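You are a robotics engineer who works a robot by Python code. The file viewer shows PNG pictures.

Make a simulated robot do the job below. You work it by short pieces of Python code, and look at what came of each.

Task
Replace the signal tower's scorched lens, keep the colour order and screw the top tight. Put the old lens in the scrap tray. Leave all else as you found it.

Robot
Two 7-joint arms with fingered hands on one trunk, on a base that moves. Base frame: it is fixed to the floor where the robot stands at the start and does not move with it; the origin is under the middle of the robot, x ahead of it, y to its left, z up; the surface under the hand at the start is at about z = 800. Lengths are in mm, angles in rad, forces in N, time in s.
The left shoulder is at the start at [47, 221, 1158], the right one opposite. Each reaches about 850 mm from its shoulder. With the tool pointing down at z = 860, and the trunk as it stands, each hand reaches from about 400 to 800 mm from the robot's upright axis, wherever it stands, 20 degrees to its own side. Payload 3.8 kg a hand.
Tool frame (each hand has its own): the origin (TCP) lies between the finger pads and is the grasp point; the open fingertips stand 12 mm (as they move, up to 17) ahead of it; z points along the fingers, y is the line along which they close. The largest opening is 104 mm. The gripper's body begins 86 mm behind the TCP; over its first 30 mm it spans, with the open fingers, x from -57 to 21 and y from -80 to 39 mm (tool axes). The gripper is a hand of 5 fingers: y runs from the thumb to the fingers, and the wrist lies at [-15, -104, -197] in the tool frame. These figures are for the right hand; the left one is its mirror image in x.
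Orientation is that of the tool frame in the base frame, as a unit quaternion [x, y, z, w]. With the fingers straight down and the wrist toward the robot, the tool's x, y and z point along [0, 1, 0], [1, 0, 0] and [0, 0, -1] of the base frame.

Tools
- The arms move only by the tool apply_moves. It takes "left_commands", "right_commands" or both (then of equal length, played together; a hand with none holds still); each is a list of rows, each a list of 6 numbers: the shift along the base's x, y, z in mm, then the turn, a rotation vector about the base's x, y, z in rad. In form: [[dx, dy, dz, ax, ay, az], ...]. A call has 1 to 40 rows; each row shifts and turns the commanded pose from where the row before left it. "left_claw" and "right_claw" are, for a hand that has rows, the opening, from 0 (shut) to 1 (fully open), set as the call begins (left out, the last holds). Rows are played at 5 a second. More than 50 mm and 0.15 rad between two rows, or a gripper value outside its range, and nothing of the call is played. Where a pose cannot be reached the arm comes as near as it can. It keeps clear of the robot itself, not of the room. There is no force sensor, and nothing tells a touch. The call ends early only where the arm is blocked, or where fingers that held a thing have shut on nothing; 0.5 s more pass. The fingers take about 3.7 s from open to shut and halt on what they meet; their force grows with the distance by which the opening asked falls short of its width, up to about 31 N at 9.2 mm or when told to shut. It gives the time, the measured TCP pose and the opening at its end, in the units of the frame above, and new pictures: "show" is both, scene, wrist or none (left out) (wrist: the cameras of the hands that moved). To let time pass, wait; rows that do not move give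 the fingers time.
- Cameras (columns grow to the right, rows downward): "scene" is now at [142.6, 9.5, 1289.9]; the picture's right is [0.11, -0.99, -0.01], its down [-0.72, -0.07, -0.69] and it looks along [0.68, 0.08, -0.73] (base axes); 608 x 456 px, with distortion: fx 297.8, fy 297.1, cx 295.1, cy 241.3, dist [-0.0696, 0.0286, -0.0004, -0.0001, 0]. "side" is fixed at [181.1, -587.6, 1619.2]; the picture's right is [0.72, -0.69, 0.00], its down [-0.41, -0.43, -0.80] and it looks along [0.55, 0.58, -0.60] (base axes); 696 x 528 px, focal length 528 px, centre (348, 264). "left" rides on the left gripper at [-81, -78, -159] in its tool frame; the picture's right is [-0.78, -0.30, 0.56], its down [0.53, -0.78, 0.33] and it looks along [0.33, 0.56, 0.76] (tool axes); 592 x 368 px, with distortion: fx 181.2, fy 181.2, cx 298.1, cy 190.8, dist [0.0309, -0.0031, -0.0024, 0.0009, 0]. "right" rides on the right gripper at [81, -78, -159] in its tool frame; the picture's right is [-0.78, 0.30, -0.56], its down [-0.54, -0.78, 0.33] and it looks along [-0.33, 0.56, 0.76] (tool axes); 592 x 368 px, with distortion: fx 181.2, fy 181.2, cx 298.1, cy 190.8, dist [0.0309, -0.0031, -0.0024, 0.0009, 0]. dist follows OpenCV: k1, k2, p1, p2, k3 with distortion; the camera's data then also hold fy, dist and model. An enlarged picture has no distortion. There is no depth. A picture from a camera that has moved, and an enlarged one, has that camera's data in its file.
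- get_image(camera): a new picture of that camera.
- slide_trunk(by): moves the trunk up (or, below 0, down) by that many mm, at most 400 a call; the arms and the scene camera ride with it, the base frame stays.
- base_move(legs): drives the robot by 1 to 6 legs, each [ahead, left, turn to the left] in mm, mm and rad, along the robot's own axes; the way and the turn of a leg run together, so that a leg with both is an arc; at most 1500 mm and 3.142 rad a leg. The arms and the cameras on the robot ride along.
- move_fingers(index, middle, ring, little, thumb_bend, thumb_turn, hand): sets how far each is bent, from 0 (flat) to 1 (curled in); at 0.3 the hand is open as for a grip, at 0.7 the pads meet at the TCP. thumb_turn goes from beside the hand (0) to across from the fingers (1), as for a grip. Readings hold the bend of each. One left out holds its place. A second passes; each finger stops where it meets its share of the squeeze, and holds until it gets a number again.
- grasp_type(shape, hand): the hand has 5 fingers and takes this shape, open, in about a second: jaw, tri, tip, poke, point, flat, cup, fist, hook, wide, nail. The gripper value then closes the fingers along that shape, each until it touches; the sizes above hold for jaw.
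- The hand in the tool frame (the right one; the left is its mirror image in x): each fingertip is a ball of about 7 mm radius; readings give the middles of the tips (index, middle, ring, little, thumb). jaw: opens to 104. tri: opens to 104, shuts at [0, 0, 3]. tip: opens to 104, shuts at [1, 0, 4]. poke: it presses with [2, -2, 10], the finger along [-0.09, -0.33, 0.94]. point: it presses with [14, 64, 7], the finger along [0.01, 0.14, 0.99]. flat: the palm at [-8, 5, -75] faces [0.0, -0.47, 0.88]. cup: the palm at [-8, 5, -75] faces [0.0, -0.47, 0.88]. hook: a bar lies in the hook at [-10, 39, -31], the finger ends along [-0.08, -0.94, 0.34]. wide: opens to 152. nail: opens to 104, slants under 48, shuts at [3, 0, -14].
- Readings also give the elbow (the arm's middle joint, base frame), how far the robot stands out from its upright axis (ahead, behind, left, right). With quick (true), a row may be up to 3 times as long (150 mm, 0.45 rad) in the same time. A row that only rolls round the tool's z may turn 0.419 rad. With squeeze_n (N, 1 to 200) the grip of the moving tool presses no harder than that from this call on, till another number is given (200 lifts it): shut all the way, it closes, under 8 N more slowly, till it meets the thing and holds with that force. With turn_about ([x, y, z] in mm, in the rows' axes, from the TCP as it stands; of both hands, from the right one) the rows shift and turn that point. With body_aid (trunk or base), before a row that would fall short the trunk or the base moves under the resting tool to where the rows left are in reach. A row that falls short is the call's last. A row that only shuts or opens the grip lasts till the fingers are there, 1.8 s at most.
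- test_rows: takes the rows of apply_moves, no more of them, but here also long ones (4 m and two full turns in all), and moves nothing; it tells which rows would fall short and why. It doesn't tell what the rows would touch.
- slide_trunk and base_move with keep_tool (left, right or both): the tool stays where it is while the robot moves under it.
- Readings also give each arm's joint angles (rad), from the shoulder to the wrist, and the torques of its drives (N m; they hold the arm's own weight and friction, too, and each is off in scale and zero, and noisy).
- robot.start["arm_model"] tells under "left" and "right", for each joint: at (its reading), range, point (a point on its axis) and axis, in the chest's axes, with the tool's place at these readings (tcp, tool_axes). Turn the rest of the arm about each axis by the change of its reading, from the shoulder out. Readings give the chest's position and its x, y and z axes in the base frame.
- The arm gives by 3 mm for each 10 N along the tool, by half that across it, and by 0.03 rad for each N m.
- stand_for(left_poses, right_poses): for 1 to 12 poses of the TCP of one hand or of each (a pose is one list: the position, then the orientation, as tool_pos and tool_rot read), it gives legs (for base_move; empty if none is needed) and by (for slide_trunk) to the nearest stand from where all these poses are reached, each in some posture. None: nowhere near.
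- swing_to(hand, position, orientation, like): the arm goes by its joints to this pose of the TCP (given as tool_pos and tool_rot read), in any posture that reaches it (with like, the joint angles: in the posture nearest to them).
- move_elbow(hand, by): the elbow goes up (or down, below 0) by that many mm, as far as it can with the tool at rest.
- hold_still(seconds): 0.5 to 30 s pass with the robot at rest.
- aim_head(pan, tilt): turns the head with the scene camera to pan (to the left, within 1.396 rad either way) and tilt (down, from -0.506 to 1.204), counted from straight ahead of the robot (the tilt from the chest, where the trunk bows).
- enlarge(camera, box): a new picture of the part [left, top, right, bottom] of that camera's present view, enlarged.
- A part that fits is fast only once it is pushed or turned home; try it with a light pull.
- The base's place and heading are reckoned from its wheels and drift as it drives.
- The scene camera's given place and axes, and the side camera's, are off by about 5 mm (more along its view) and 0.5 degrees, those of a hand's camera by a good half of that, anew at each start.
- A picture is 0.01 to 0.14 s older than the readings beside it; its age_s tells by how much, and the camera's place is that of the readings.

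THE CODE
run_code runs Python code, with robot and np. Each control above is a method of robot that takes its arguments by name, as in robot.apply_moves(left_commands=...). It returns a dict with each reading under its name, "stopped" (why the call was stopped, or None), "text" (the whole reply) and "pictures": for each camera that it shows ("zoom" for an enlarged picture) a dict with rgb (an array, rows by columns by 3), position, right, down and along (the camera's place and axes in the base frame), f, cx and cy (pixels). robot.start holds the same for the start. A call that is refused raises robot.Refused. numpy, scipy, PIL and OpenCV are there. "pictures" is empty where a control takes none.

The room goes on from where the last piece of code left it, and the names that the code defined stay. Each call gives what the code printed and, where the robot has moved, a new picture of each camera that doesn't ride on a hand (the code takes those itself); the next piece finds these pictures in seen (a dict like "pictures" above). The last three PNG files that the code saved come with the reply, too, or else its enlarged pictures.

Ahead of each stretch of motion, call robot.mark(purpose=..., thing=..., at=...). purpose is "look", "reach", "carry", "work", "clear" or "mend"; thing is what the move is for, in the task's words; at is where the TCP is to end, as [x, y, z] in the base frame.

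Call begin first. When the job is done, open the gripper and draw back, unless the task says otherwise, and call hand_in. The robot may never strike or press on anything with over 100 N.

Request:
begin()

```text
The code runs in /workdir/runs/start0.
clock: 0.0
left_tool_pos: [388.4, 311.1, 1169.7]
left_tool_rot: [0.707, 0.708, 0.0, -0.001]
left_grip_width: 103.8
left_shape: jaw
left_bend: [0.3, 0.3, 0.3, 0.3, 0.3, 0.97]
left_fingertips: [[-6.6, 58.6, 2.9], [10.9, 58.8, 3.3], [28.3, 60.2, -0.1], [43.0, 57.5, -19.1], [0.0, -59.4, 2.3]]
left_joint angles: [0.503, 1.731, 0.295, 2.21, 1.707, -1.494, 0.679]
left_joint torques: [5.79, 8.62, 6.18, -2.75, -0.49, 0.66, -0.06]
left_elbow: [52.7, 509.1, 1220.7]
right_tool_pos: [595.5, -88.5, 1170.4]
right_tool_rot: [0.706, 0.708, -0.001, -0.001]
right_grip_width: 103.7
right_shape: jaw
right_bend: [0.3, 0.3, 0.3, 0.3, 0.3, 0.97]
right_fingertips: [[5.5, 57.7, 3.2], [-11.4, 58.8, 4.1], [-28.2, 58.9, 0.6], [-43.0, 56.6, -19.4], [-0.2, -59.0, 2.0]]
right_joint angles: [1.813, 0.466, -1.108, 1.447, -2.065, 1.695, -2.302]
right_joint torques: [17.71, 1.41, 5.96, -1.0, -0.61, -0.51, 0.08]
right_elbow: [316.3, -328.9, 1203.1]
trunk travel left (down, up): [-236.0, 221.0]
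robot x, y, heading: [0.8, -2.2, 0.001]
stands out: [671.0, 324.0, 581.0, 407.0]
chest position: [7.7, 0.3, 1162.6]
chest axes: [[0.9917, 0.0, -0.1287], [0.0, 1.0, -0.0001], [0.1287, 0.0001, 0.9917]]
head pan, tilt: [0.108, 0.688]
at 0 s; pictures: scene, side
```

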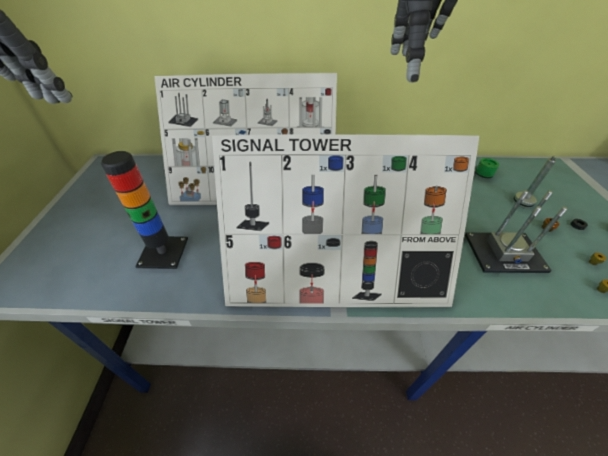

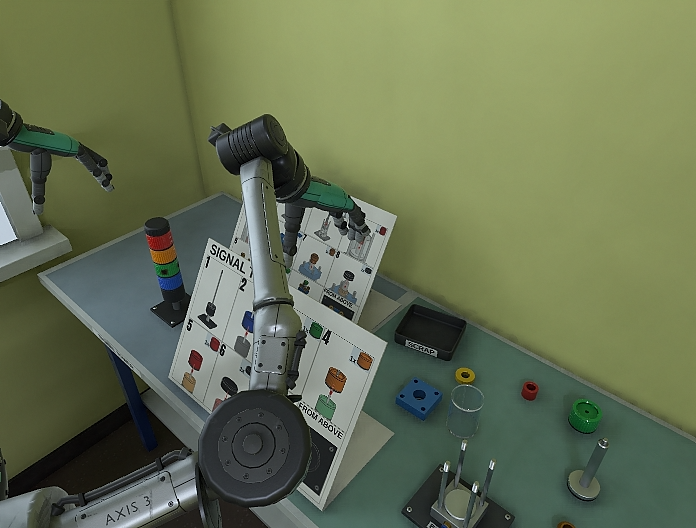

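```python
from PIL import Image
import json
def save(p,n): Image.fromarray(np.asarray(p['rgb']).astype('uint8')).save(n)
print(robot.start.keys())
print(robot.start['arm_model'])
r=robot.enlarge(camera='scene',box=[205,125,485,315]); save(r['pictures']['zoom'],'a.png')
print({k:v for k,v in r['pictures']['zoom'].items() if k!='rgb'}, r['pictures']['zoom']['rgb'].shape)
r=robot.enlarge(camera='scene',box=[70,140,230,280]); save(r['pictures']['zoom'],'b.png')
r=robot.enlarge(camera='side',box=[380,280,696,528]); save(r['pictures']['zoom'],'c.png')
```

```text
dict_keys(['stopped', 'text', 'clock', 'left_tool_pos', 'left_tool_rot', 'left_grip_width', 'left_shape', 'left_bend', 'left_fingertips', 'left_joint angles', 'left_joint torques', 'left_elbow', 'right_tool_pos', 'right_tool_rot', 'right_grip_width', 'right_shape', 'right_bend', 'right_fingertips', 'right_joint angles', 'right_joint torques', 'right_elbow', 'trunk travel left (down, up)', 'robot x, y, heading', 'stands out', 'chest position', 'chest axes', 'head pan, tilt', 'pictures', 'arm_model'])
{'left': {'at': [0.503, 1.73189, 0.29496, 2.20994, 1.70746, -1.49435, 0.67911], 'range': [[-1.15192, 2.96706], [-0.40143, 2.56563], [-2.56563, 2.56563], [0.03491, 2.51327], [-2.86234, 2.86234], [-2.00713, 2.00713], [-3.00197, 3.00197]], 'point': [[39.7, 152.0, 0.2], [39.7, 221.0, 0.2], [32.9, 307.5, 12.6], [37.8, 507.9, 62.4], [112.1, 464.7, 129.6], [247.7, 325.1, 238.4], [286.2, 325.1, 199.1]], 'axis': [[0.0, -1.0, -0.0001], [0.8761, 0.0, 0.4822], [0.0774, -0.987, -0.1406], [0.7101, 0.1536, -0.6871], [-0.6078, 0.6262, -0.4882], [-0.4487, -0.7781, -0.4395], [-0.6996, -0.0001, 0.7145]], 'slides': [False, False, False, False, False, False, False], 'tcp': [376.6, 310.1, 56.3], 'tool_axes': [[0.0, 1.0, 0.0001], [0.9917, 0.0,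 0.1288], [0.1288, 0.0001, -0.9917]]}, 'right': {'at': [1.81427, 0.46653, -1.10846, 1.44775, -2.06472, 1.69506, -2.30296], 'range': [[-1.15192, 2.96706], [-0.40143, 2.56563], [-2.56563, 2.56563], [0.03491, 2.51327], [-2.86234, 2.86234], [-2.00713, 2.00713], [-3.00197, 3.00197]], 'point': [[39.7, -152.2, 0.2], [39.7, -221.2, 0.2], [115.6, -260.6, 19.1], [301.2, -328.9, 78.8], [366.3, -267.5, 141.2], [452.6, -102.9, 264.4], [491.1, -102.9, 225.1]], 'axis': [[0.0, -1.0, -0.0001], [0.2413, 0.0001, -0.9705], [0.8668, -0.4498, 0.2155], [-0.4106, -0.3984, 0.8202], [0.3873, 0.7381, 0.5525], [-0.5321, 0.6683, -0.5198], [0.6991, 0.0004, -0.715]], 'slides': [False, False, False, False, False, False, False], 'tcp': [581.5, -87.8, 82.2], 'tool_axes': [[-0.0004, 1.0, 0.0002], [0.9918, 0.0004, 0.128], [0.128, 0.0002, -0.9918]]}}
{'position': array([ 142.6,    9.5, 1289.9]), 'right': array([ 0.1063, -0.9942, -0.0137]), 'down': array([-0.7248, -0.0681, -0.6856]), 'along': array([ 0.6807,  0.0828, -0.7279]), 'f': 629.7, 'cx': 193.4, 'cy': 273.8, 'age_s': 0.114} (454, 608, 3)
at 0 s; pictures: a.png, b.png, c.png
```

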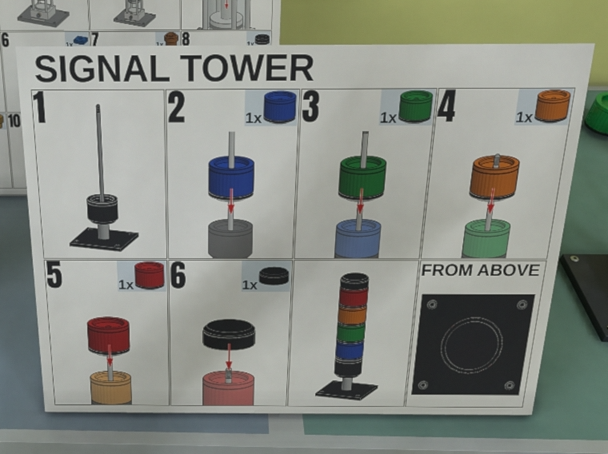

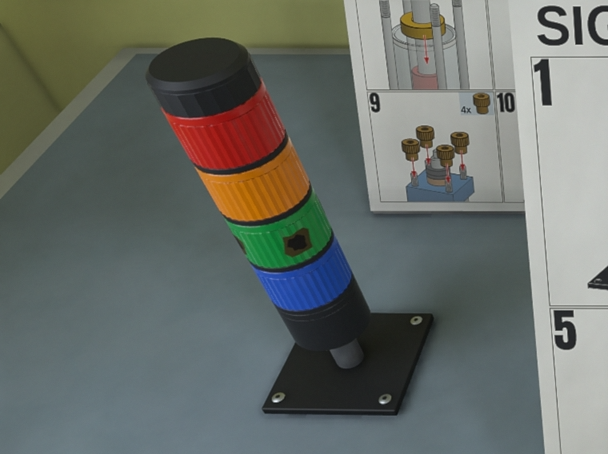

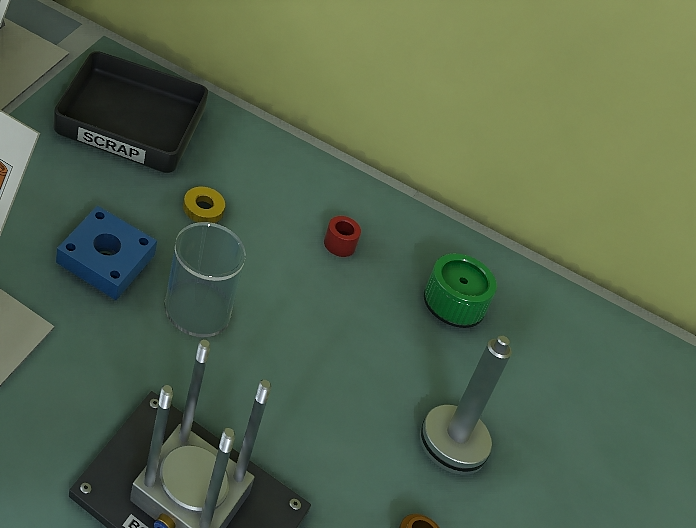

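```python
Z={}
def zoom(cam,box,n):
    r=robot.enlarge(camera=cam,box=box); p=r['pictures']['zoom']; Z[n]=p; save(p,n+'.png'); print(n,{k:v for k,v in p.items() if k!='rgb'},p['rgb'].shape); return p
zoom('side',[110,205,230,335],'a')
zoom('side',[545,385,625,445],'b')
zoom('scene',[455,140,525,195],'c')
```

```text
a {'position': array([ 181.1, -587.6, 1619.2]), 'right': array([ 0.7238, -0.69  ,  0.    ]), 'down': array([-0.4132, -0.4335, -0.8009]), 'along': array([ 0.5526,  0.5797, -0.5989]), 'f': 2142.9, 'cx': 1071.0, 'cy': 239.6, 'age_s': 0.132} (528, 696, 3)
b {'position': array([ 181.1, -587.6, 1619.2]), 'right': array([ 0.7238, -0.69  ,  0.    ]), 'down': array([-0.4132, -0.4335, -0.8009]), 'along': array([ 0.5526,  0.5797, -0.5989]), 'f': 4590.1, 'cx': -1713.9, 'cy': -1049.7, 'age_s': 0.132} (528, 696, 3)
c {'position': array([ 142.6,    9.5, 1289.9]), 'right': array([ 0.1063, -0.9942, -0.0137]), 'down': array([-0.7248, -0.0681, -0.6856]), 'along': array([ 0.6807,  0.0828, -0.7279]), 'f': 2332.8, 'cx': -1269.7, 'cy': 824.7, 'age_s': 0.114} (454, 608, 3)
at 0 s; pictures: a.png, b.png, c.png
```

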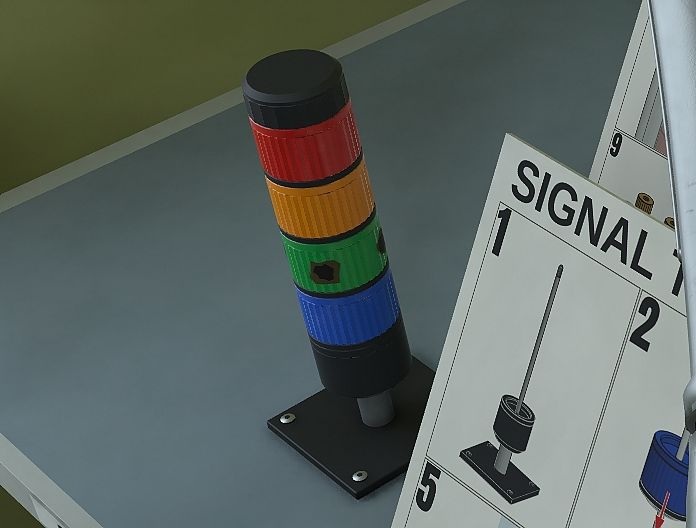

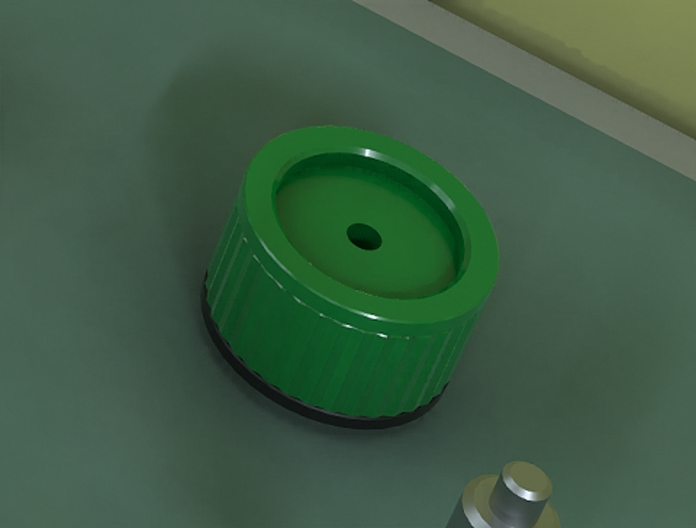

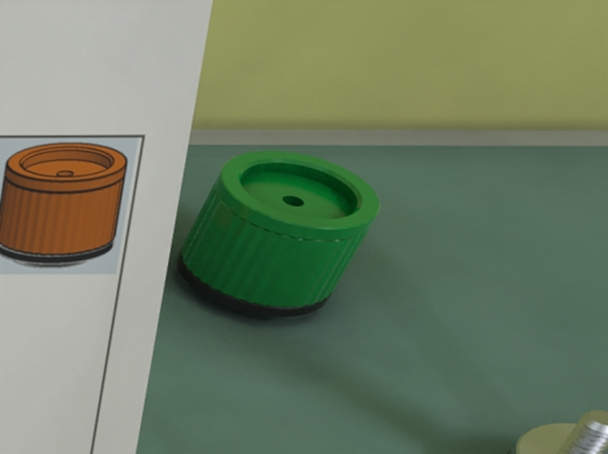

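```python
zoom('scene',[215,150,345,240],'d')
zoom('scene',[220,228,345,308],'e')
zoom('scene',[80,140,210,280],'f')
```

```text
d {'position': array([ 142.6,    9.5, 1289.9]), 'right': array([ 0.1063, -0.9942, -0.0137]), 'down': array([-0.7248, -0.0681, -0.6856]), 'along': array([ 0.6807,  0.0828, -0.7279]), 'f': 1379.0, 'cx': 374.9, 'cy': 444.4, 'age_s': 0.114} (454, 608, 3)
e {'position': array([ 142.6,    9.5, 1289.9]), 'right': array([ 0.1063, -0.9942, -0.0137]), 'down': array([-0.7248, -0.0681, -0.6856]), 'along': array([ 0.6807,  0.0828, -0.7279]), 'f': 1438.7, 'cx': 365.7, 'cy': 96.7, 'age_s': 0.114} (454, 608, 3)
f {'position': array([ 142.6,    9.5, 1289.9]), 'right': array([ 0.1063, -0.9942, -0.0137]), 'down': array([-0.7248, -0.0681, -0.6856]), 'along': array([ 0.6807,  0.0828, -0.7279]), 'f': 932.8, 'cx': 786.7, 'cy': 328.9, 'age_s': 0.114} (454, 608, 3)
at 0 s; pictures: d.png, e.png, f.png
```

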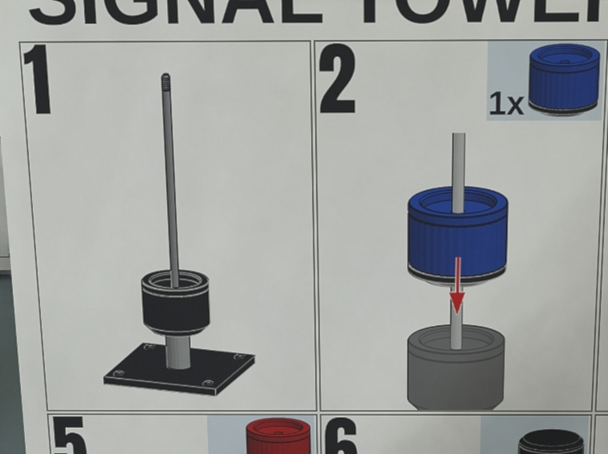

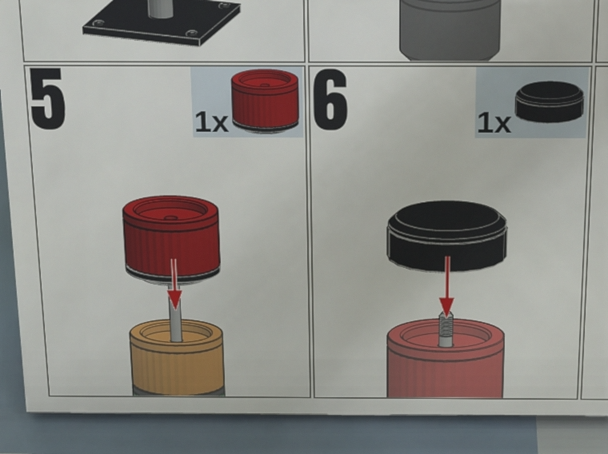

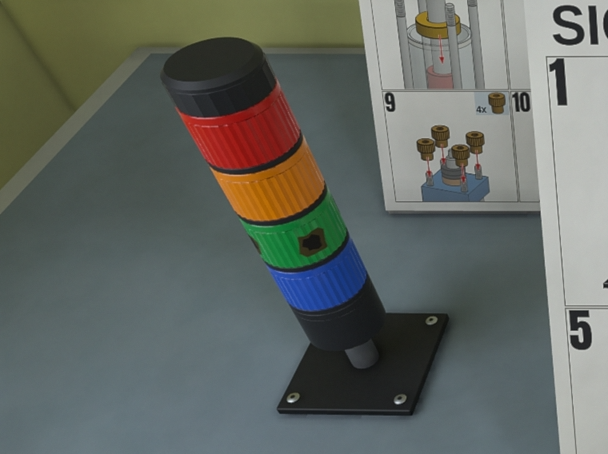

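```python
import cv2
from scipy.spatial.transform import Rotation as Rot
np.set_printoptions(precision=2,suppress=True,linewidth=160)
def ray(p,uv):
    fx=p['f']; fy=p.get('fy',fx)
    if p.get('dist') is not None:
        K=np.array([[fx,0,p['cx']],[0,fy,p['cy']],[0,0,1.]])
        x,y=cv2.undistortPoints(np.array([[uv]],float),K,np.array(p['dist'],float))[0,0]
    else: x=(uv[0]-p['cx'])/fx; y=(uv[1]-p['cy'])/fy
    d=np.array(p['along'])+x*np.array(p['right'])+y*np.array(p['down'])
    return np.array(p['position'],float),d/np.linalg.norm(d)
def proj(p,X):
    X=np.atleast_2d(np.array(X,float))-np.array(p['position'])
    c=np.stack([X@np.array(p['right']),X@np.array(p['down']),X@np.array(p['along'])],1)
    fx=p['f']; fy=p.get('fy',fx)
    K=np.array([[fx,0,p['cx']],[0,fy,p['cy']],[0,0,1.]])
    d=np.array(p['dist'],float) if p.get('dist') is not None else np.zeros(5)
    return cv2.projectPoints(c,np.zeros(3),np.zeros(3),K,d)[0][:,0]
def tri(*obs):
    A=np.zeros((3,3));b=np.zeros(3);rs=[]
    for p,uv in obs:
        o,d=ray(p,uv);M=np.eye(3)-np.outer(d,d);A+=M;b+=M@o;rs.append((o,M))
    X=np.linalg.solve(A,b)
    return X,[round(float(np.linalg.norm(M@(X-o))),1) for o,M in rs]
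def onz(p,uv,z):
    o,d=ray(p,uv);return o+d*(z-o[2])/d[2]
print('top',tri((Z['a'],(294,75)),(Z['f'],(213,62))))
print('s1',tri((Z['a'],(288,417)),(Z['f'],(293,398))))
print('s2',tri((Z['a'],(360,475)),(Z['f'],(400,399))))
print('c1',tri((Z['a'],(267,420)),(Z['f'],(277,408))))
print('c2',tri((Z['a'],(357,493)),(Z['f'],(413,410))))
print('lens hole',tri((Z['b'],(364,236)),(Z['c'],(293,201))))
print('lens top',tri((Z['b'],(371,224)),(Z['c'],(300,191))))
S0=robot.start['pictures']
print({k:v for k,v in S0['scene'].items() if k!='rgb'})
for n,a,b in [('sheet TL',(208,238),(214,135)),('sheet TR',(387,340),(479,135)),('sheet BL',(168,378),(224,306)),('sheet BR',(323,510),(452,306)),('sheet2 TR',(396,214),(337,73))]:
    print(n,tri((S0['side'],a),(S0['scene'],b)))
for uv in [(0,311),(300,320),(600,322),(97,155),(560,157),(166,205),(215,205)]: print(uv,onz(S0['scene'],uv,800))
for uv in [(40,274),(221,194),(696,430),(431,332),(393,432),(406,303),(466,420),(465,376),(418,400),(529,392),(583,485),(457,505)]: print(uv,onz(S0['side'],uv,800))
```

```text
top (array([ 527.97,  342.94, 1042.6 ]), [2.3, 2.3])
s1 (array([490.12, 377.54, 815.9 ]), [3.0, 3.0])
s2 (array([496.51, 307.42, 814.87]), [3.2, 3.2])
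c1 (array([480.49, 383.41, 816.24]), [3.4, 3.4])
c2 (array([488.16, 295.19, 815.24]), [3.2, 3.2])
lens hole (array([ 906.72, -448.54,  840.45]), [1.9, 1.9])
lens top (array([ 906.63, -448.91,  844.58]), [1.8, 1.8])
{'position': array([ 142.6,    9.5, 1289.9]), 'right': array([ 0.11, -0.99, -0.01]), 'down': array([-0.72, -0.07, -0.69]), 'along': array([ 0.68,  0.08, -0.73]), 'f': 297.8, 'cx': 295.1, 'cy': 241.3, 'fy': 297.1, 'dist': array([-0.07,  0.03, -0.  , -0.  ,  0.  ]), 'model': 'radial', 'age_s': 0.114}
sheet TL (array([ 554.25,  180.61, 1073.64]), [2.1, 2.1])
sheet TR (array([ 602.16, -228.46, 1070.04]), [0.7, 0.7])
sheet BL (array([413.22, 177.32, 804.71]), [4.2, 4.2])
sheet BR (array([ 454.35, -244.46,  807.49]), [1.4, 1.4])
sheet2 TR (array([ 868.69,   -4.09, 1072.6 ]), [0.2, 0.2])
(0, 311) [360.83 617.44 800.  ]
(300, 320) [405.91  35.44 800.  ]
(600, 322) [ 450.07 -513.13  800.  ]
(97, 155) [929.42 758.16 800.  ]
(560, 157) [1046.7  -735.65  800.  ]
(166, 205) [699.11 415.46 800.  ]
(215, 205) [709.83 285.18 800.  ]
(40, 274) [344.16 712.13 800.  ]
(221, 194) [901.45 748.2  800.  ]
(696, 430) [1047.59 -598.97  800.  ]
(431, 332) [ 896.56 -103.07  800.  ]
(393, 432) [ 644.23 -220.35  800.  ]
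(406, 303) [930.   -0.3 800. ]
(466, 420) [ 761.71 -296.27  800.  ]
(465, 376) [ 847.39 -231.05  800.  ]
(418, 400) [ 732.54 -204.72  800.  ]
(529, 392) [ 904.73 -341.99  800.  ]
(583, 485) [ 796.49 -508.01  800.  ]
(457, 505) [ 617.04 -384.54  800.  ]
at 0 s; pictures: none, as the robot has not moved
```

```python
def img(cam,n):
    r=robot.get_image(camera=cam); p=r['pictures'][cam]; Z[n]=p; save(p,n+'.png'); return r
r=img('left','l0'); print(r['text']); r=img('right','r0')
print({k:v for k,v in Z['l0'].items() if k!='rgb'})
print(proj(Z['l0'],[[528,343,1043],[528,343,815]]))
```

```text
taken
{'position': array([ 310.5,  229.8, 1330. ]), 'right': array([-0.3 , -0.78, -0.56]), 'down': array([-0.78,  0.53, -0.33]), 'along': array([ 0.56,  0.33, -0.76]), 'f': 181.2, 'cx': 298.1, 'cy': 190.8, 'fy': 181.2, 'dist': array([ 0.03, -0.  , -0.  ,  0.  ,  0.  ]), 'model': 'radial', 'age_s': 0.14}
[[301.67 184.62]
 [342.36 211.59]]
at 0 s; pictures: l0.png, r0.png
```

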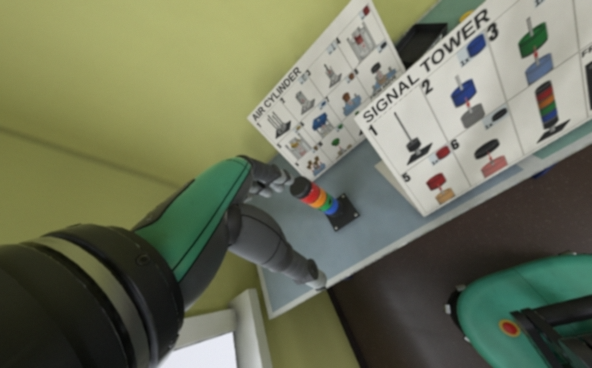

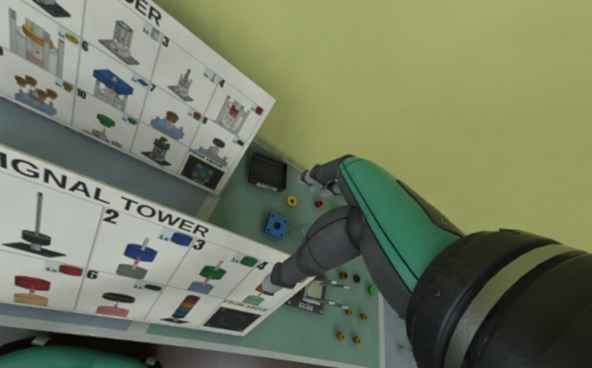

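```python
zoom('left',[272,168,378,234],'l1')
zoom('right',[225,140,345,245],'r1')
zoom('right',[280,220,420,360],'r2')
```

```text
l1 {'position': array([ 310.5,  229.8, 1330. ]), 'right': array([-0.3 , -0.78, -0.56]), 'down': array([-0.78,  0.53, -0.33]), 'along': array([ 0.56,  0.33, -0.76]), 'f': 1017.3, 'cx': 146.4, 'cy': 129.0, 'age_s': 0.14} (373, 592, 3)
r1 {'position': array([ 516.9,   -7.1, 1327.9]), 'right': array([ 0.3 , -0.78,  0.56]), 'down': array([-0.78, -0.54, -0.33]), 'along': array([ 0.55, -0.33, -0.76]), 'f': 645.7, 'cx': 342.4, 'cy': 180.1, 'age_s': 0.109} (373, 592, 3)
r2 {'position': array([ 516.9,   -7.1, 1327.9]), 'right': array([ 0.3 , -0.78,  0.56]), 'down': array([-0.78, -0.54, -0.33]), 'along': array([ 0.55, -0.33, -0.76]), 'f': 492.3, 'cx': 157.3, 'cy': -79.0, 'age_s': 0.109} (373, 592, 3)
at 0 s; pictures: l1.png, r1.png, r2.png
```

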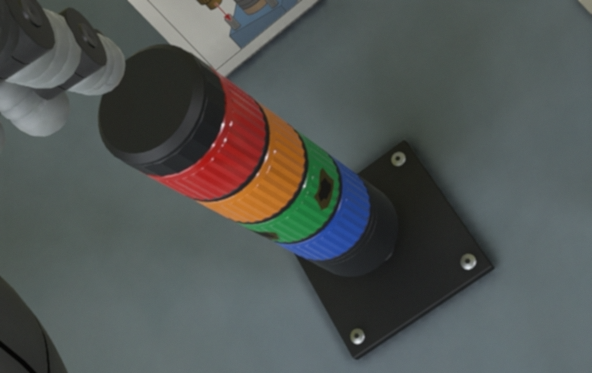

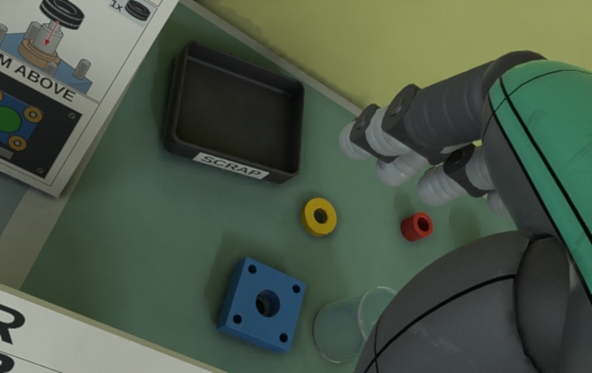

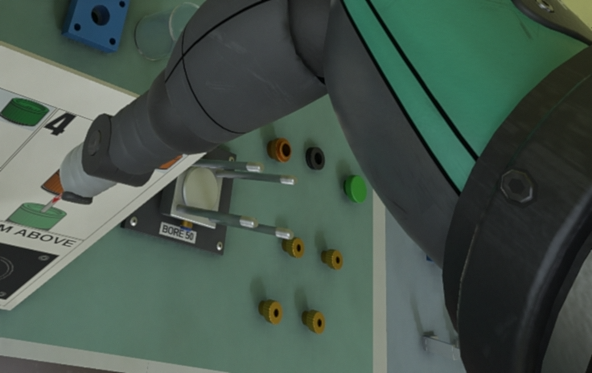

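```python
zoom('scene',[115,205,205,275],'s1')
zoom('scene',[85,145,185,225],'s2')
zoom('side',[115,210,215,285],'d1')
```

```text
s1 {'position': array([ 142.6,    9.5, 1289.9]), 'right': array([ 0.11, -0.99, -0.01]), 'down': array([-0.72, -0.07, -0.69]), 'along': array([ 0.68,  0.08, -0.73]), 'f': 1885.4, 'cx': 1174.5, 'cy': 235.3, 'age_s': 0.114} (454, 608, 3)
s2 {'position': array([ 142.6,    9.5, 1289.9]), 'right': array([ 0.11, -0.99, -0.01]), 'down': array([-0.72, -0.07, -0.69]), 'along': array([ 0.68,  0.08, -0.73]), 'f': 1626.2, 'cx': 1200.2, 'cy': 544.1, 'age_s': 0.114} (454, 608, 3)
d1 {'position': array([ 181.1, -587.6, 1619.2]), 'right': array([ 0.72, -0.69,  0.  ]), 'down': array([-0.41, -0.43, -0.8 ]), 'along': array([ 0.55,  0.58, -0.6 ]), 'f': 3672.1, 'cx': 1621.7, 'cy': 378.8, 'age_s': 0.132} (528, 696, 3)
at 0 s; pictures: s1.png, s2.png, d1.png
```

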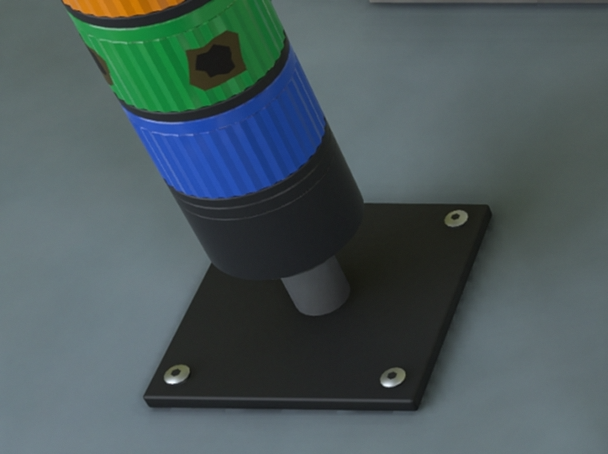

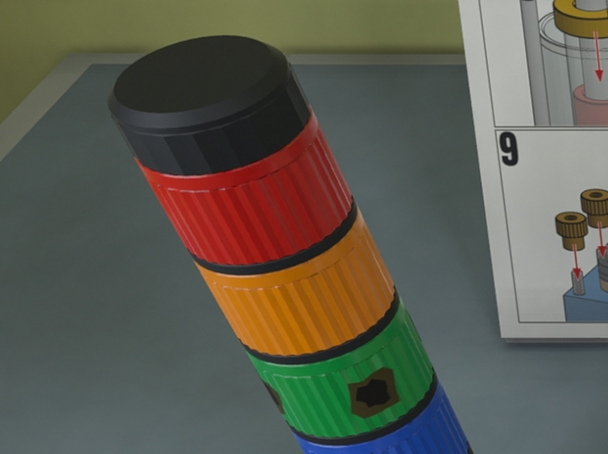

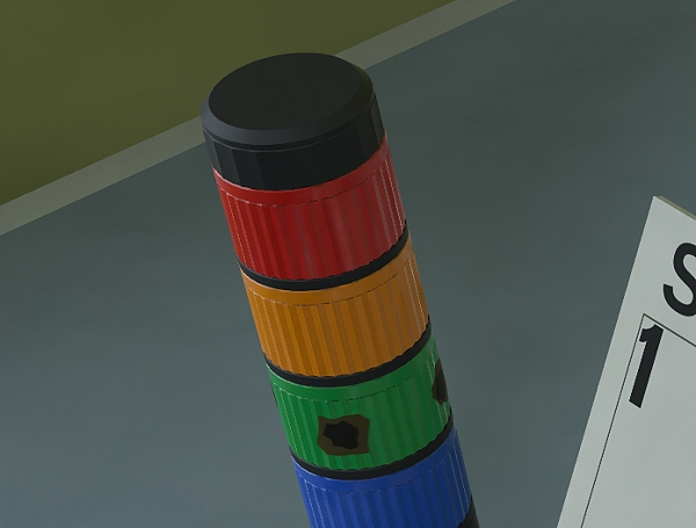

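```python
def pose(r,h): return np.array(r[h+'_tool_pos'],float),Rot.from_quat(r[h+'_tool_rot'])
def tips(r,h):
    P,R=pose(r,h); return P+R.apply(np.array(r[h+'_fingertips']))
st=robot.start
for h in('left','right'):
    for c in('scene','side'): print(h,c,proj(S0[c],tips(st,h)).round(0).tolist())
def zq(cam,box,n):
    r=robot.enlarge(camera=cam,box=[float(b) for b in box]); p=r['pictures']['zoom']; Z[n]=p; return p
def overlay(p,pts=(),curves=(),rad=None,col=(255,0,255)):
    im=np.ascontiguousarray(np.asarray(p['rgb']).astype('uint8')).copy()
    for X in pts:
        u=proj(p,X)[0]
        if np.abs(u).max()>5000: continue
        cv2.circle(im,tuple(np.round(u*16).astype(int)),24,col,-1,cv2.LINE_AA,4)
        if rad:
            d=X-p['position']; d=d/np.linalg.norm(d); a=np.cross(d,[0,0,1.]);a/=np.linalg.norm(a);b=np.cross(d,a)
            t=np.linspace(0,2*np.pi,40)[:,None]
            cv2.polylines(im,[np.round(proj(p,X+rad*(a*np.cos(t)+b*np.sin(t)))*16).astype(np.int32)],False,col,1,cv2.LINE_AA,4)
    for C in curves:
        cv2.polylines(im,[np.round(np.clip(proj(p,C),-1e4,1e4)*16).astype(np.int32)],False,(0,255,255),1,cv2.LINE_AA,4)
    return im
def sv(im,n): Image.fromarray(im).save(n+'.png')
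zq('scene',[0,45,100,120],'tl'); sv(overlay(Z['tl'],tips(st,'left'),rad=7),'a')
zq('scene',[365,5,475,88],'tr'); sv(overlay(Z['tr'],tips(st,'right'),rad=7),'b')
zq('side',[15,135,135,225],'dl'); zq('side',[265,195,385,285],'dr')
sv(np.hstack([overlay(Z['dl'],tips(st,'left'),rad=7),overlay(Z['dr'],tips(st,'right'),rad=7)]),'c')
```

```text
left scene [[64.0, 102.0], [50.0, 102.0], [35.0, 98.0], [9.0, 81.0], [-35.0, 156.0]]
left side [[109.0, 188.0], [105.0, 185.0], [101.0, 180.0], [94.0, 168.0], [38.0, 210.0]]
right scene [[395.0, 53.0], [406.0, 54.0], [418.0, 52.0], [433.0, 37.0], [413.0, 79.0]]
right side [[344.0, 231.0], [352.0, 235.0], [360.0, 238.0], [366.0, 231.0], [287.0, 263.0]]
at 0 s; pictures: a.png, b.png, c.png
```

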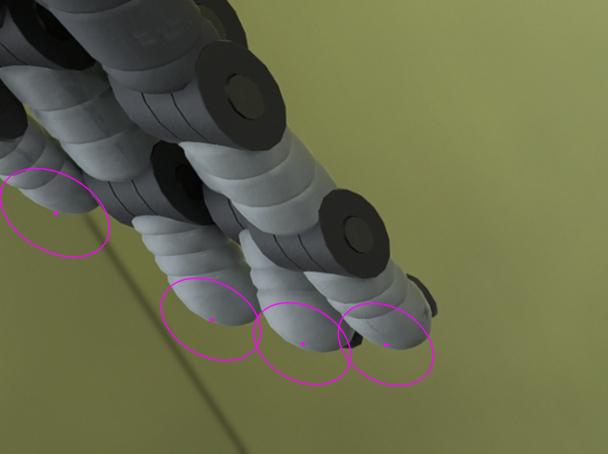

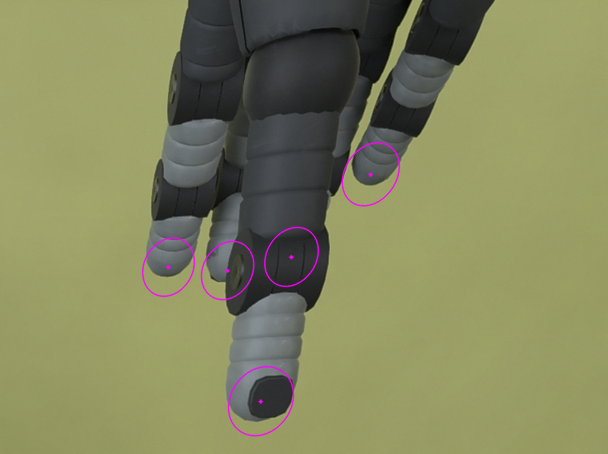

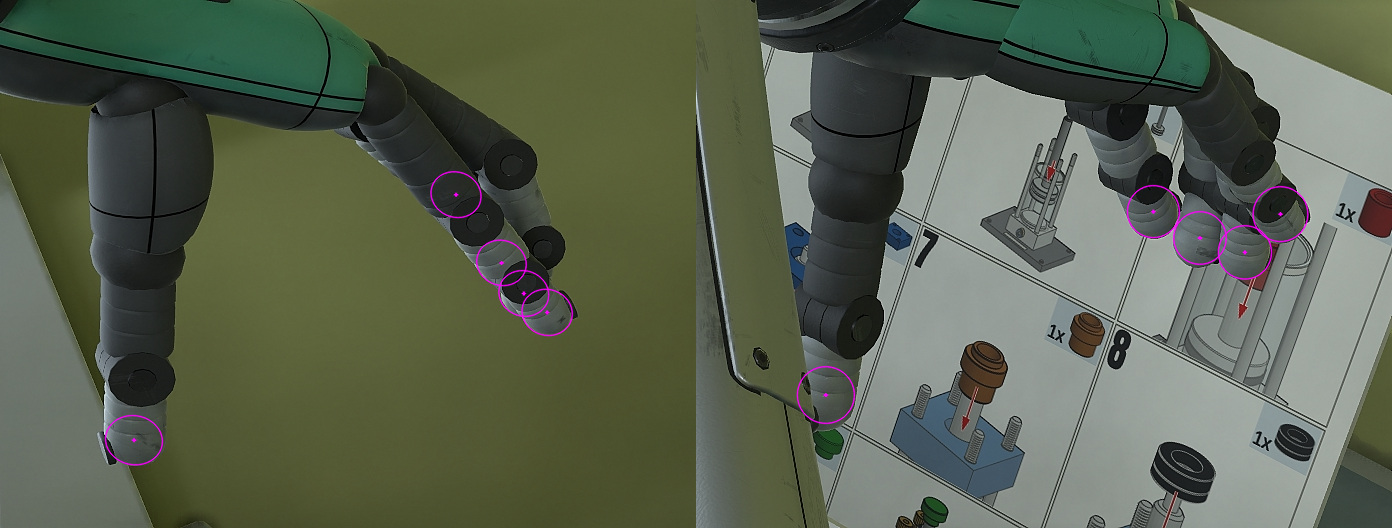

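```python
def zat(cam,base,X,w,n):
    u=proj(base,X)[0]; H,W=base['rgb'].shape[:2]; h=w*H/W
    x0=min(max(u[0]-w/2,0),W-w); y0=min(max(u[1]-h/2,0),H-h)
    return zq(cam,[x0,y0,x0+w,y0+h],n)
tl=tips(st,'left'); trr=tips(st,'right')
zat('left',Z['l0'],tl[0],100,'lf'); zat('left',Z['l0'],tl[4],100,'lt')
zat('right',Z['r0'],trr[0],100,'rf'); zat('right',Z['r0'],trr[4],100,'rt')
sv(np.hstack([overlay(Z['lf'],tl,rad=7),overlay(Z['lt'],tl,rad=7)]),'a')
sv(np.hstack([overlay(Z['rf'],trr,rad=7),overlay(Z['rt'],trr,rad=7)]),'b')
zq('side',[385,295,555,425],'d2'); save(Z['d2'],'c.png')
```

```text
at 0 s; pictures: a.png, b.png, c.png
```

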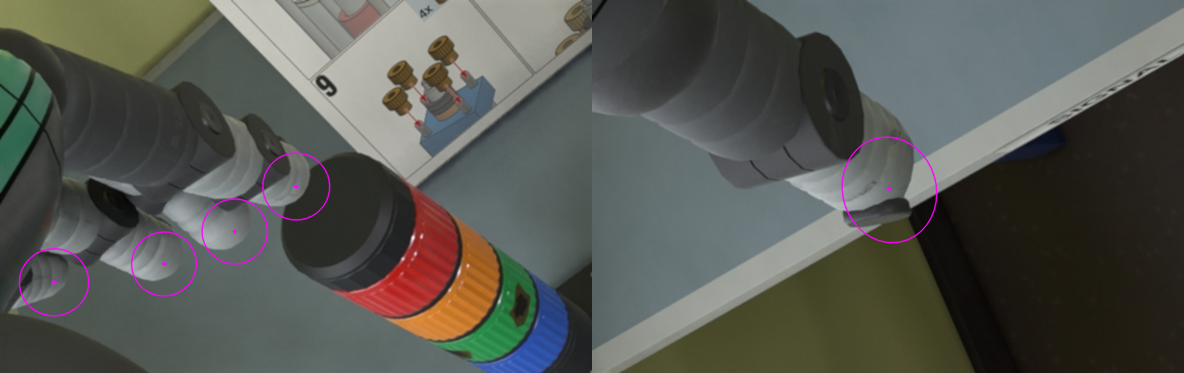

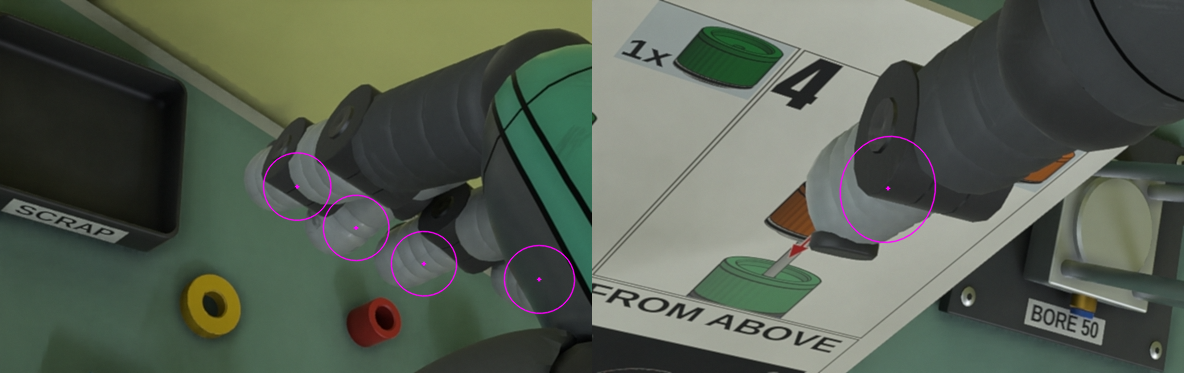

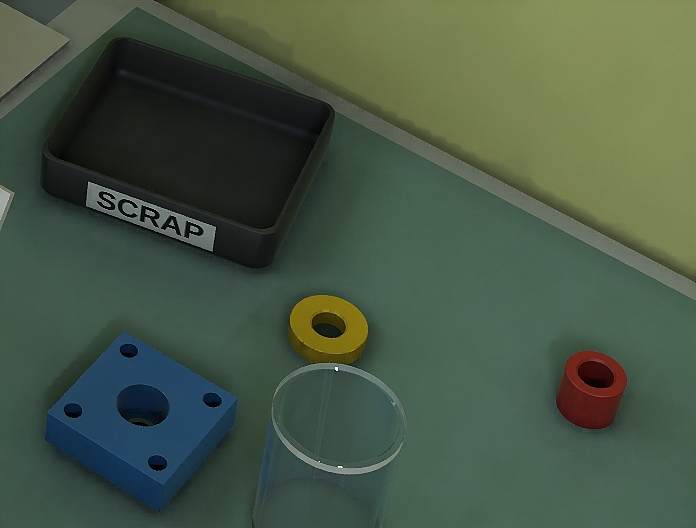

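```python
zq('side',[395,428,528,528],'d3'); save(Z['d3'],'a.png')
zq('scene',[460,180,590,280],'s3'); save(Z['s3'],'b.png')
zq('side',[130,275,210,335],'d4'); save(Z['d4'],'c.png')
```

```text
at 0 s; pictures: a.png, b.png, c.png
```

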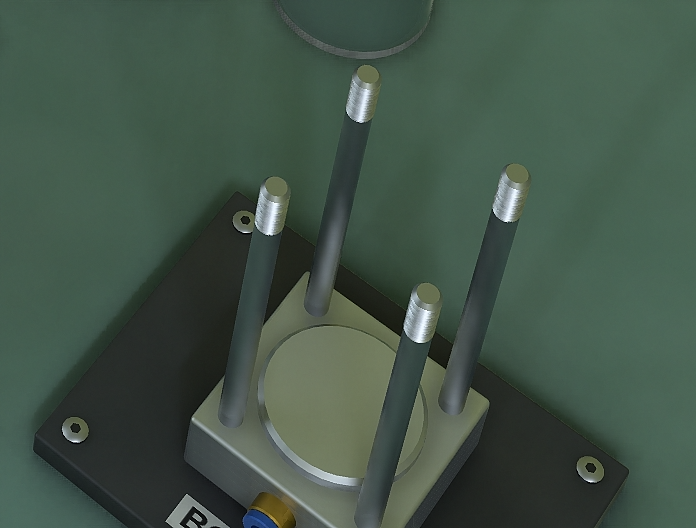

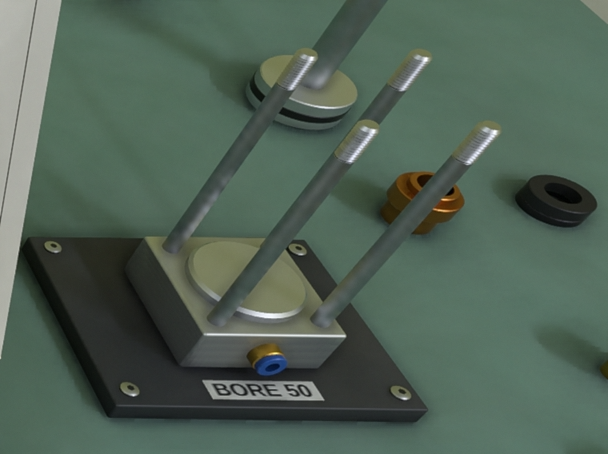

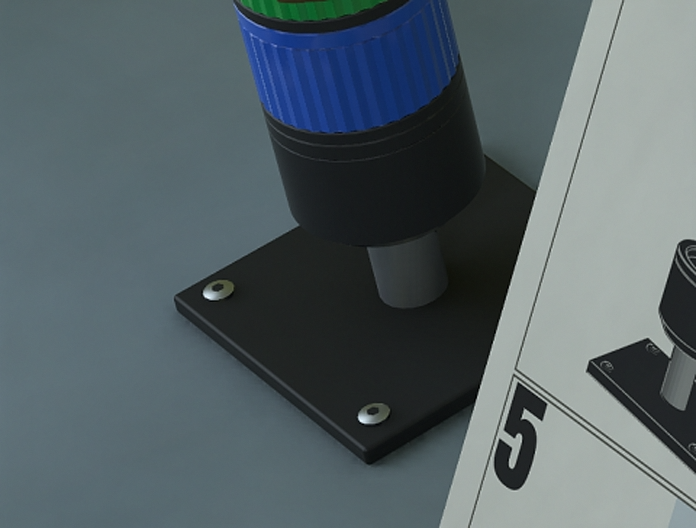

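```python
from scipy.optimize import least_squares
CAM={'a':'side','b':'side','c':'scene','f':'scene','s1':'scene','s2':'scene','s3':'scene','tl':'scene','tr':'scene','dl':'side','dr':'side','d1':'side','d2':'side','d3':'side','d4':'side','l0':'left','l1':'left','lf':'left','lt':'left','r0':'right','r1':'right','r2':'right','rf':'right','rt':'right'}
COR={c:np.zeros(6) for c in('scene','side','left','right')}
def corr(p,c):
    A=np.stack([p['right'],p['down'],p['along']],1).astype(float)
    B=A@Rot.from_rotvec(c[3:]).as_matrix(); q=dict(p)
    q['position']=np.array(p['position'])+A@c[:3]; q['right'],q['down'],q['along']=B.T; return q
def C(n): return corr(Z[n],COR[CAM[n]])
PTS={'s1':[('s1',177,372),('d4',218,288),('l1',357,336)],'s2':[('s1',392,376),('d4',373,411),('l1',468,261)],'s3':[('s1',456,216),('l1',398,158)],
'top':[('s2',197,74),('d1',288,91),('l1',147,99)],
'rbl':[('d3',367,74),('s3',307,53)],'rbr':[('d3',517,173),('s3',421,54)],'rfl':[('d3',275,186),('s3',369,125)],'rfr':[('d3',427,292),('s3',490,126)],
'fbl':[('d3',245,220),('s3',52,246)],'ffl':[('d3',75,428),('s3',130,388),('rt',376,296)],'fbr':[('d3',591,467),('s3',298,248)],'ffr':[('s3',401,392),('rt',564,350)],
'hole':[('b',364,236),('c',293,201)],
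'b1':[('d2',129,350),('r1',252,269)],'b2':[('d2',212,400),('r1',296,289)],'b3':[('d2',73,411),('r1',237,318)],'b4':[('d2',157,463),('r1',283,338)],'ye':[('d2',329,324),('r1',321,215)],'re':[('d2',596,374),('r1',423,224)]}
KN=[('tl',tl[0],386,308),('tl',tl[1],303,310),('tl',tl[2],213,284),('tr',trr[0],171,247),('tr',trr[4],262,385),('tr',trr[3],378,154),
('dl',tl[4],134,440),('dl',tl[0],548,311),('dr',trr[0],456,210),('dr',trr[1],502,239),('dr',trr[2],548,253),('dr',trr[4],131,401),
('lf',tl[0],277,172),('lf',tl[1],215,217),('lf',tl[2],144,249),('lt',tl[4],275,163),('rf',trr[0],279,179),('rf',trr[1],340,223),('rf',trr[2],408,259),('rt',trr[4],260,186)]
names=list(PTS); cams=list(COR)
def perp(p,uv,X):
    o,d=ray(p,uv); v=X-o; return v-d*(v@d)
def res(x):
    cor={c:x[6*i:6*i+6] for i,c in enumerate(cams)}; X={n:x[24+3*i:27+3*i] for i,n in enumerate(names)}
    P={n:corr(Z[n],cor[CAM[n]]) for n in CAM}; out=[]
    for n in names:
        for k,u,v in PTS[n]: out+=list(perp(P[k],(u,v),X[n])/0.4)
    for k,T,u,v in KN: out+=list(perp(P[k],(u,v),T)/0.9)
    for c in cams:
        s=1 if c in('scene','side') else .6
        out+=list(cor[c]/(s*np.array([3,3,6,.006,.006,.006])))
    out+=[(X['s1'][2]-X['s2'][2])/.2,(X['s1'][2]-X['s3'][2])/.2]
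    out+=[(X['fbl'][2]-X[k][2])/.2 for k in('ffl','fbr','ffr')]+[(X['b1'][2]-X[k][2])/.2 for k in('b2','b3','b4')]
    out+=list(((X['s1']+X['s3'])/2-X['top'])[:2]/.4)
    return np.array(out)
x0=np.concatenate([np.zeros(24)]+[tri(*[(Z[k],(u,v)) for k,u,v in PTS[n]])[0] for n in names])
s=least_squares(res,x0,x_scale='jac'); print(s.cost*2,len(s.fun))
for i,c in enumerate(cams): COR[c]=s.x[6*i:6*i+6]; print(c,COR[c][:3],np.degrees(COR[c][3:]))
XP={n:s.x[24+3*i:27+3*i] for i,n in enumerate(names)}
for n in names: print(n,XP[n])
def circ(c,z,r,n=72):
    t=np.linspace(0,2*np.pi,n); return np.stack([c[0]+r*np.cos(t),c[1]+r*np.sin(t),np.full(n,z)],1)
T0=XP['top']
cs=[circ(T0,T0[2]-d,28) for d in(3,20,56,92,128,164)]
sv(overlay(C('s2'),[T0],cs),'a'); sv(overlay(C('d1'),[T0],cs),'b'); sv(overlay(C('l1'),[T0],cs),'c')
```

```text
33.328535733268936 220
scene [ 2.02  3.72 -0.02] [-0.21 -0.18 -0.34]
side [-0.49 -0.63 -0.57] [-0.01  0.04 -0.11]
left [ 3.26  2.29 -0.98] [-0.16  0.1   0.16]
right [3.04 0.59 1.26] [-0.14  0.2  -0.17]
s1 [491.18 383.72 806.6 ]
s2 [497.28 312.1  806.61]
s3 [569.5  318.19 806.59]
top [ 530.51  350.95 1036.51]
rbl [ 624.98 -371.25  950.42]
rbr [ 629.1  -417.83  950.34]
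rfl [ 578.34 -375.2   950.72]
rfr [ 582.41 -421.55  950.78]
fbl [ 644.36 -331.78  811.4 ]
ffl [ 552.55 -339.85  811.42]
fbr [ 655.03 -453.94  811.45]
ffr [ 563.13 -461.88  811.39]
hole [ 911.68 -448.78  834.74]
b1 [ 749.39 -183.98  823.95]
b2 [ 754.63 -230.39  823.98]
b3 [ 703.36 -189.5   823.9 ]
b4 [ 708.3  -235.82  823.96]
ye [ 845.28 -233.3   808.54]
re [ 900.31 -345.09  822.25]
at 0 s; pictures: a.png, b.png, c.png
```

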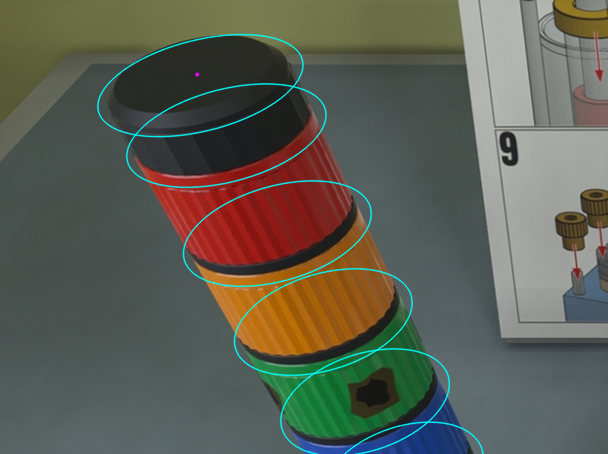

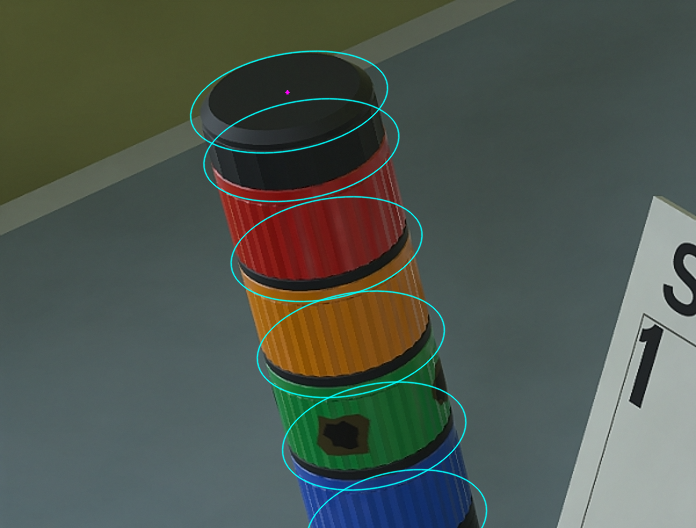

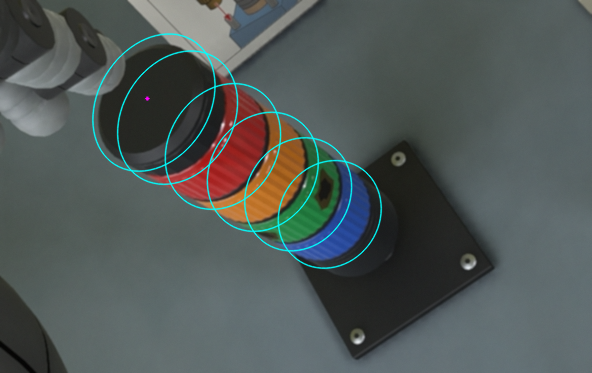

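```python
cs=[circ(T0,T0[2]-d,25) for d in(3,18,54,90,126,162)]
sv(np.hstack([overlay(C('s2'),[T0],cs),overlay(C('s1'),[T0],cs)]),'a'); sv(overlay(C('d1'),[T0],cs),'b')
N0=XP['hole']
print(tri((C('b'),(371,224)),(C('c'),(300,191))))
cs=[circ(N0,839.5,25),circ(N0,839.5,18.5),circ(N0,803.5,25),circ(N0,834.7,3.5)]
sv(np.hstack([overlay(C('b'),[N0],cs)[:454],overlay(C('c'),[N0],cs)]),'c')
Z['sc0']=S0['scene'];Z['sd0']=S0['side'];CAM['sc0']='scene';CAM['sd0']='side'
for n,a,b in [('sheet TL',(208,238),(214,135)),('sheet TR',(387,340),(479,135)),('sheet BL',(168,378),(224,306)),('sheet BR',(323,510),(452,306)),('sheet2 TR',(396,214),(337,73))]:
    print(n,tri((C('sd0'),a),(C('sc0'),b)))
print('sheet2 TL',tri((C('sc0'),(155,75)),(C('l0'),(248,118))))
print('sheet2 BL',onz(C('sc0'),(167,205),800))
print('sheet1 foot',onz(C('l0'),(374,167),800),onz(C('sd0'),(393,432),800))
for uv in [(40,274),(221,194),(696,430)]: print('table',onz(C('sd0'),uv,799))
for uv in [(0,313),(300,322),(600,324)]: print('front',onz(C('sc0'),uv,799))
for a,b in [((116,38),(186,42)),((335,107),(305,80)),((273,236),(297,177)),((43,153),(173,141))]: print('tray',tri((C('d2'),a),(C('r1'),b)))
print('glass top',onz(C('d2'),(339,418),890),'piston rod',tri((C('sd0'),(604,441)),(C('sc0'),(553,158))))
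print('sill',tri((C('sd0'),(68,238)),(C('l0'),(249,290))))
print('plate bottom',tri((C('d4'),(368,464)),(C('s1'),(416,410))))
for uv in [(447,305),(470,290),(520,266),(570,254)]: print('base',onz(C('l0'),uv,150),onz(C('l0'),uv,300))
```

```text
(array([ 911.6 , -449.14,  838.9 ]), [0.2, 0.2])
sheet TL (array([ 556.02,  184.09, 1068.32]), [0.3, 0.3])
sheet TR (array([ 603.02, -228.07, 1067.11]), [1.3, 1.3])
sheet BL (array([411.84, 177.92, 800.07]), [0.9, 0.9])
sheet BR (array([ 453.65, -245.06,  805.37]), [0.8, 0.8])
sheet2 TR (array([ 873.24,   -1.02, 1067.41]), [2.2, 2.2])
sheet2 TL (array([ 821.7 ,  408.26, 1069.1 ]), [2.2, 2.2])
sheet2 BL [686.49 408.65 800.  ]
sheet1 foot [601.71 195.69 800.  ] [ 645.27 -220.63  800.  ]
table [344.16 711.42 799.  ]
table [902.12 748.98 799.  ]
table [1051.57 -599.48  799.  ]
front [347.16 607.52 799.  ]
front [396.24  33.29 799.  ]
front [ 444.13 -510.46  799.  ]
tray (array([913.89, -32.72, 825.56]), [1.4, 1.4])
tray (array([ 958.82, -151.71,  827.84]), [1.7, 1.7])
tray (array([ 855.69, -187.32,  827.22]), [0.7, 0.7])
tray (array([813.28, -68.74, 829.31]), [1.3, 1.3])
glass top [ 738.81 -303.1   890.  ] piston rod (array([ 788.93, -509.02,  932.33]), [0.1, 0.1])
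sill (array([433.36, 717.39, 863.  ]), [2.5, 2.5])
plate bottom (array([489.25, 302.95, 799.59]), [0.1, 0.1])
base [169.95 264.17 150.  ] [187.42 259.59 300.  ]
base [196.38 151.52 150.  ] [210.49 161.28 300.  ]
base [223.32 -48.06 150.  ] [234.   -12.89 300.  ]
base [ 213.31 -189.99  150.  ] [ 225.26 -136.75  300.  ]
at 0 s; pictures: a.png, b.png, c.png
```

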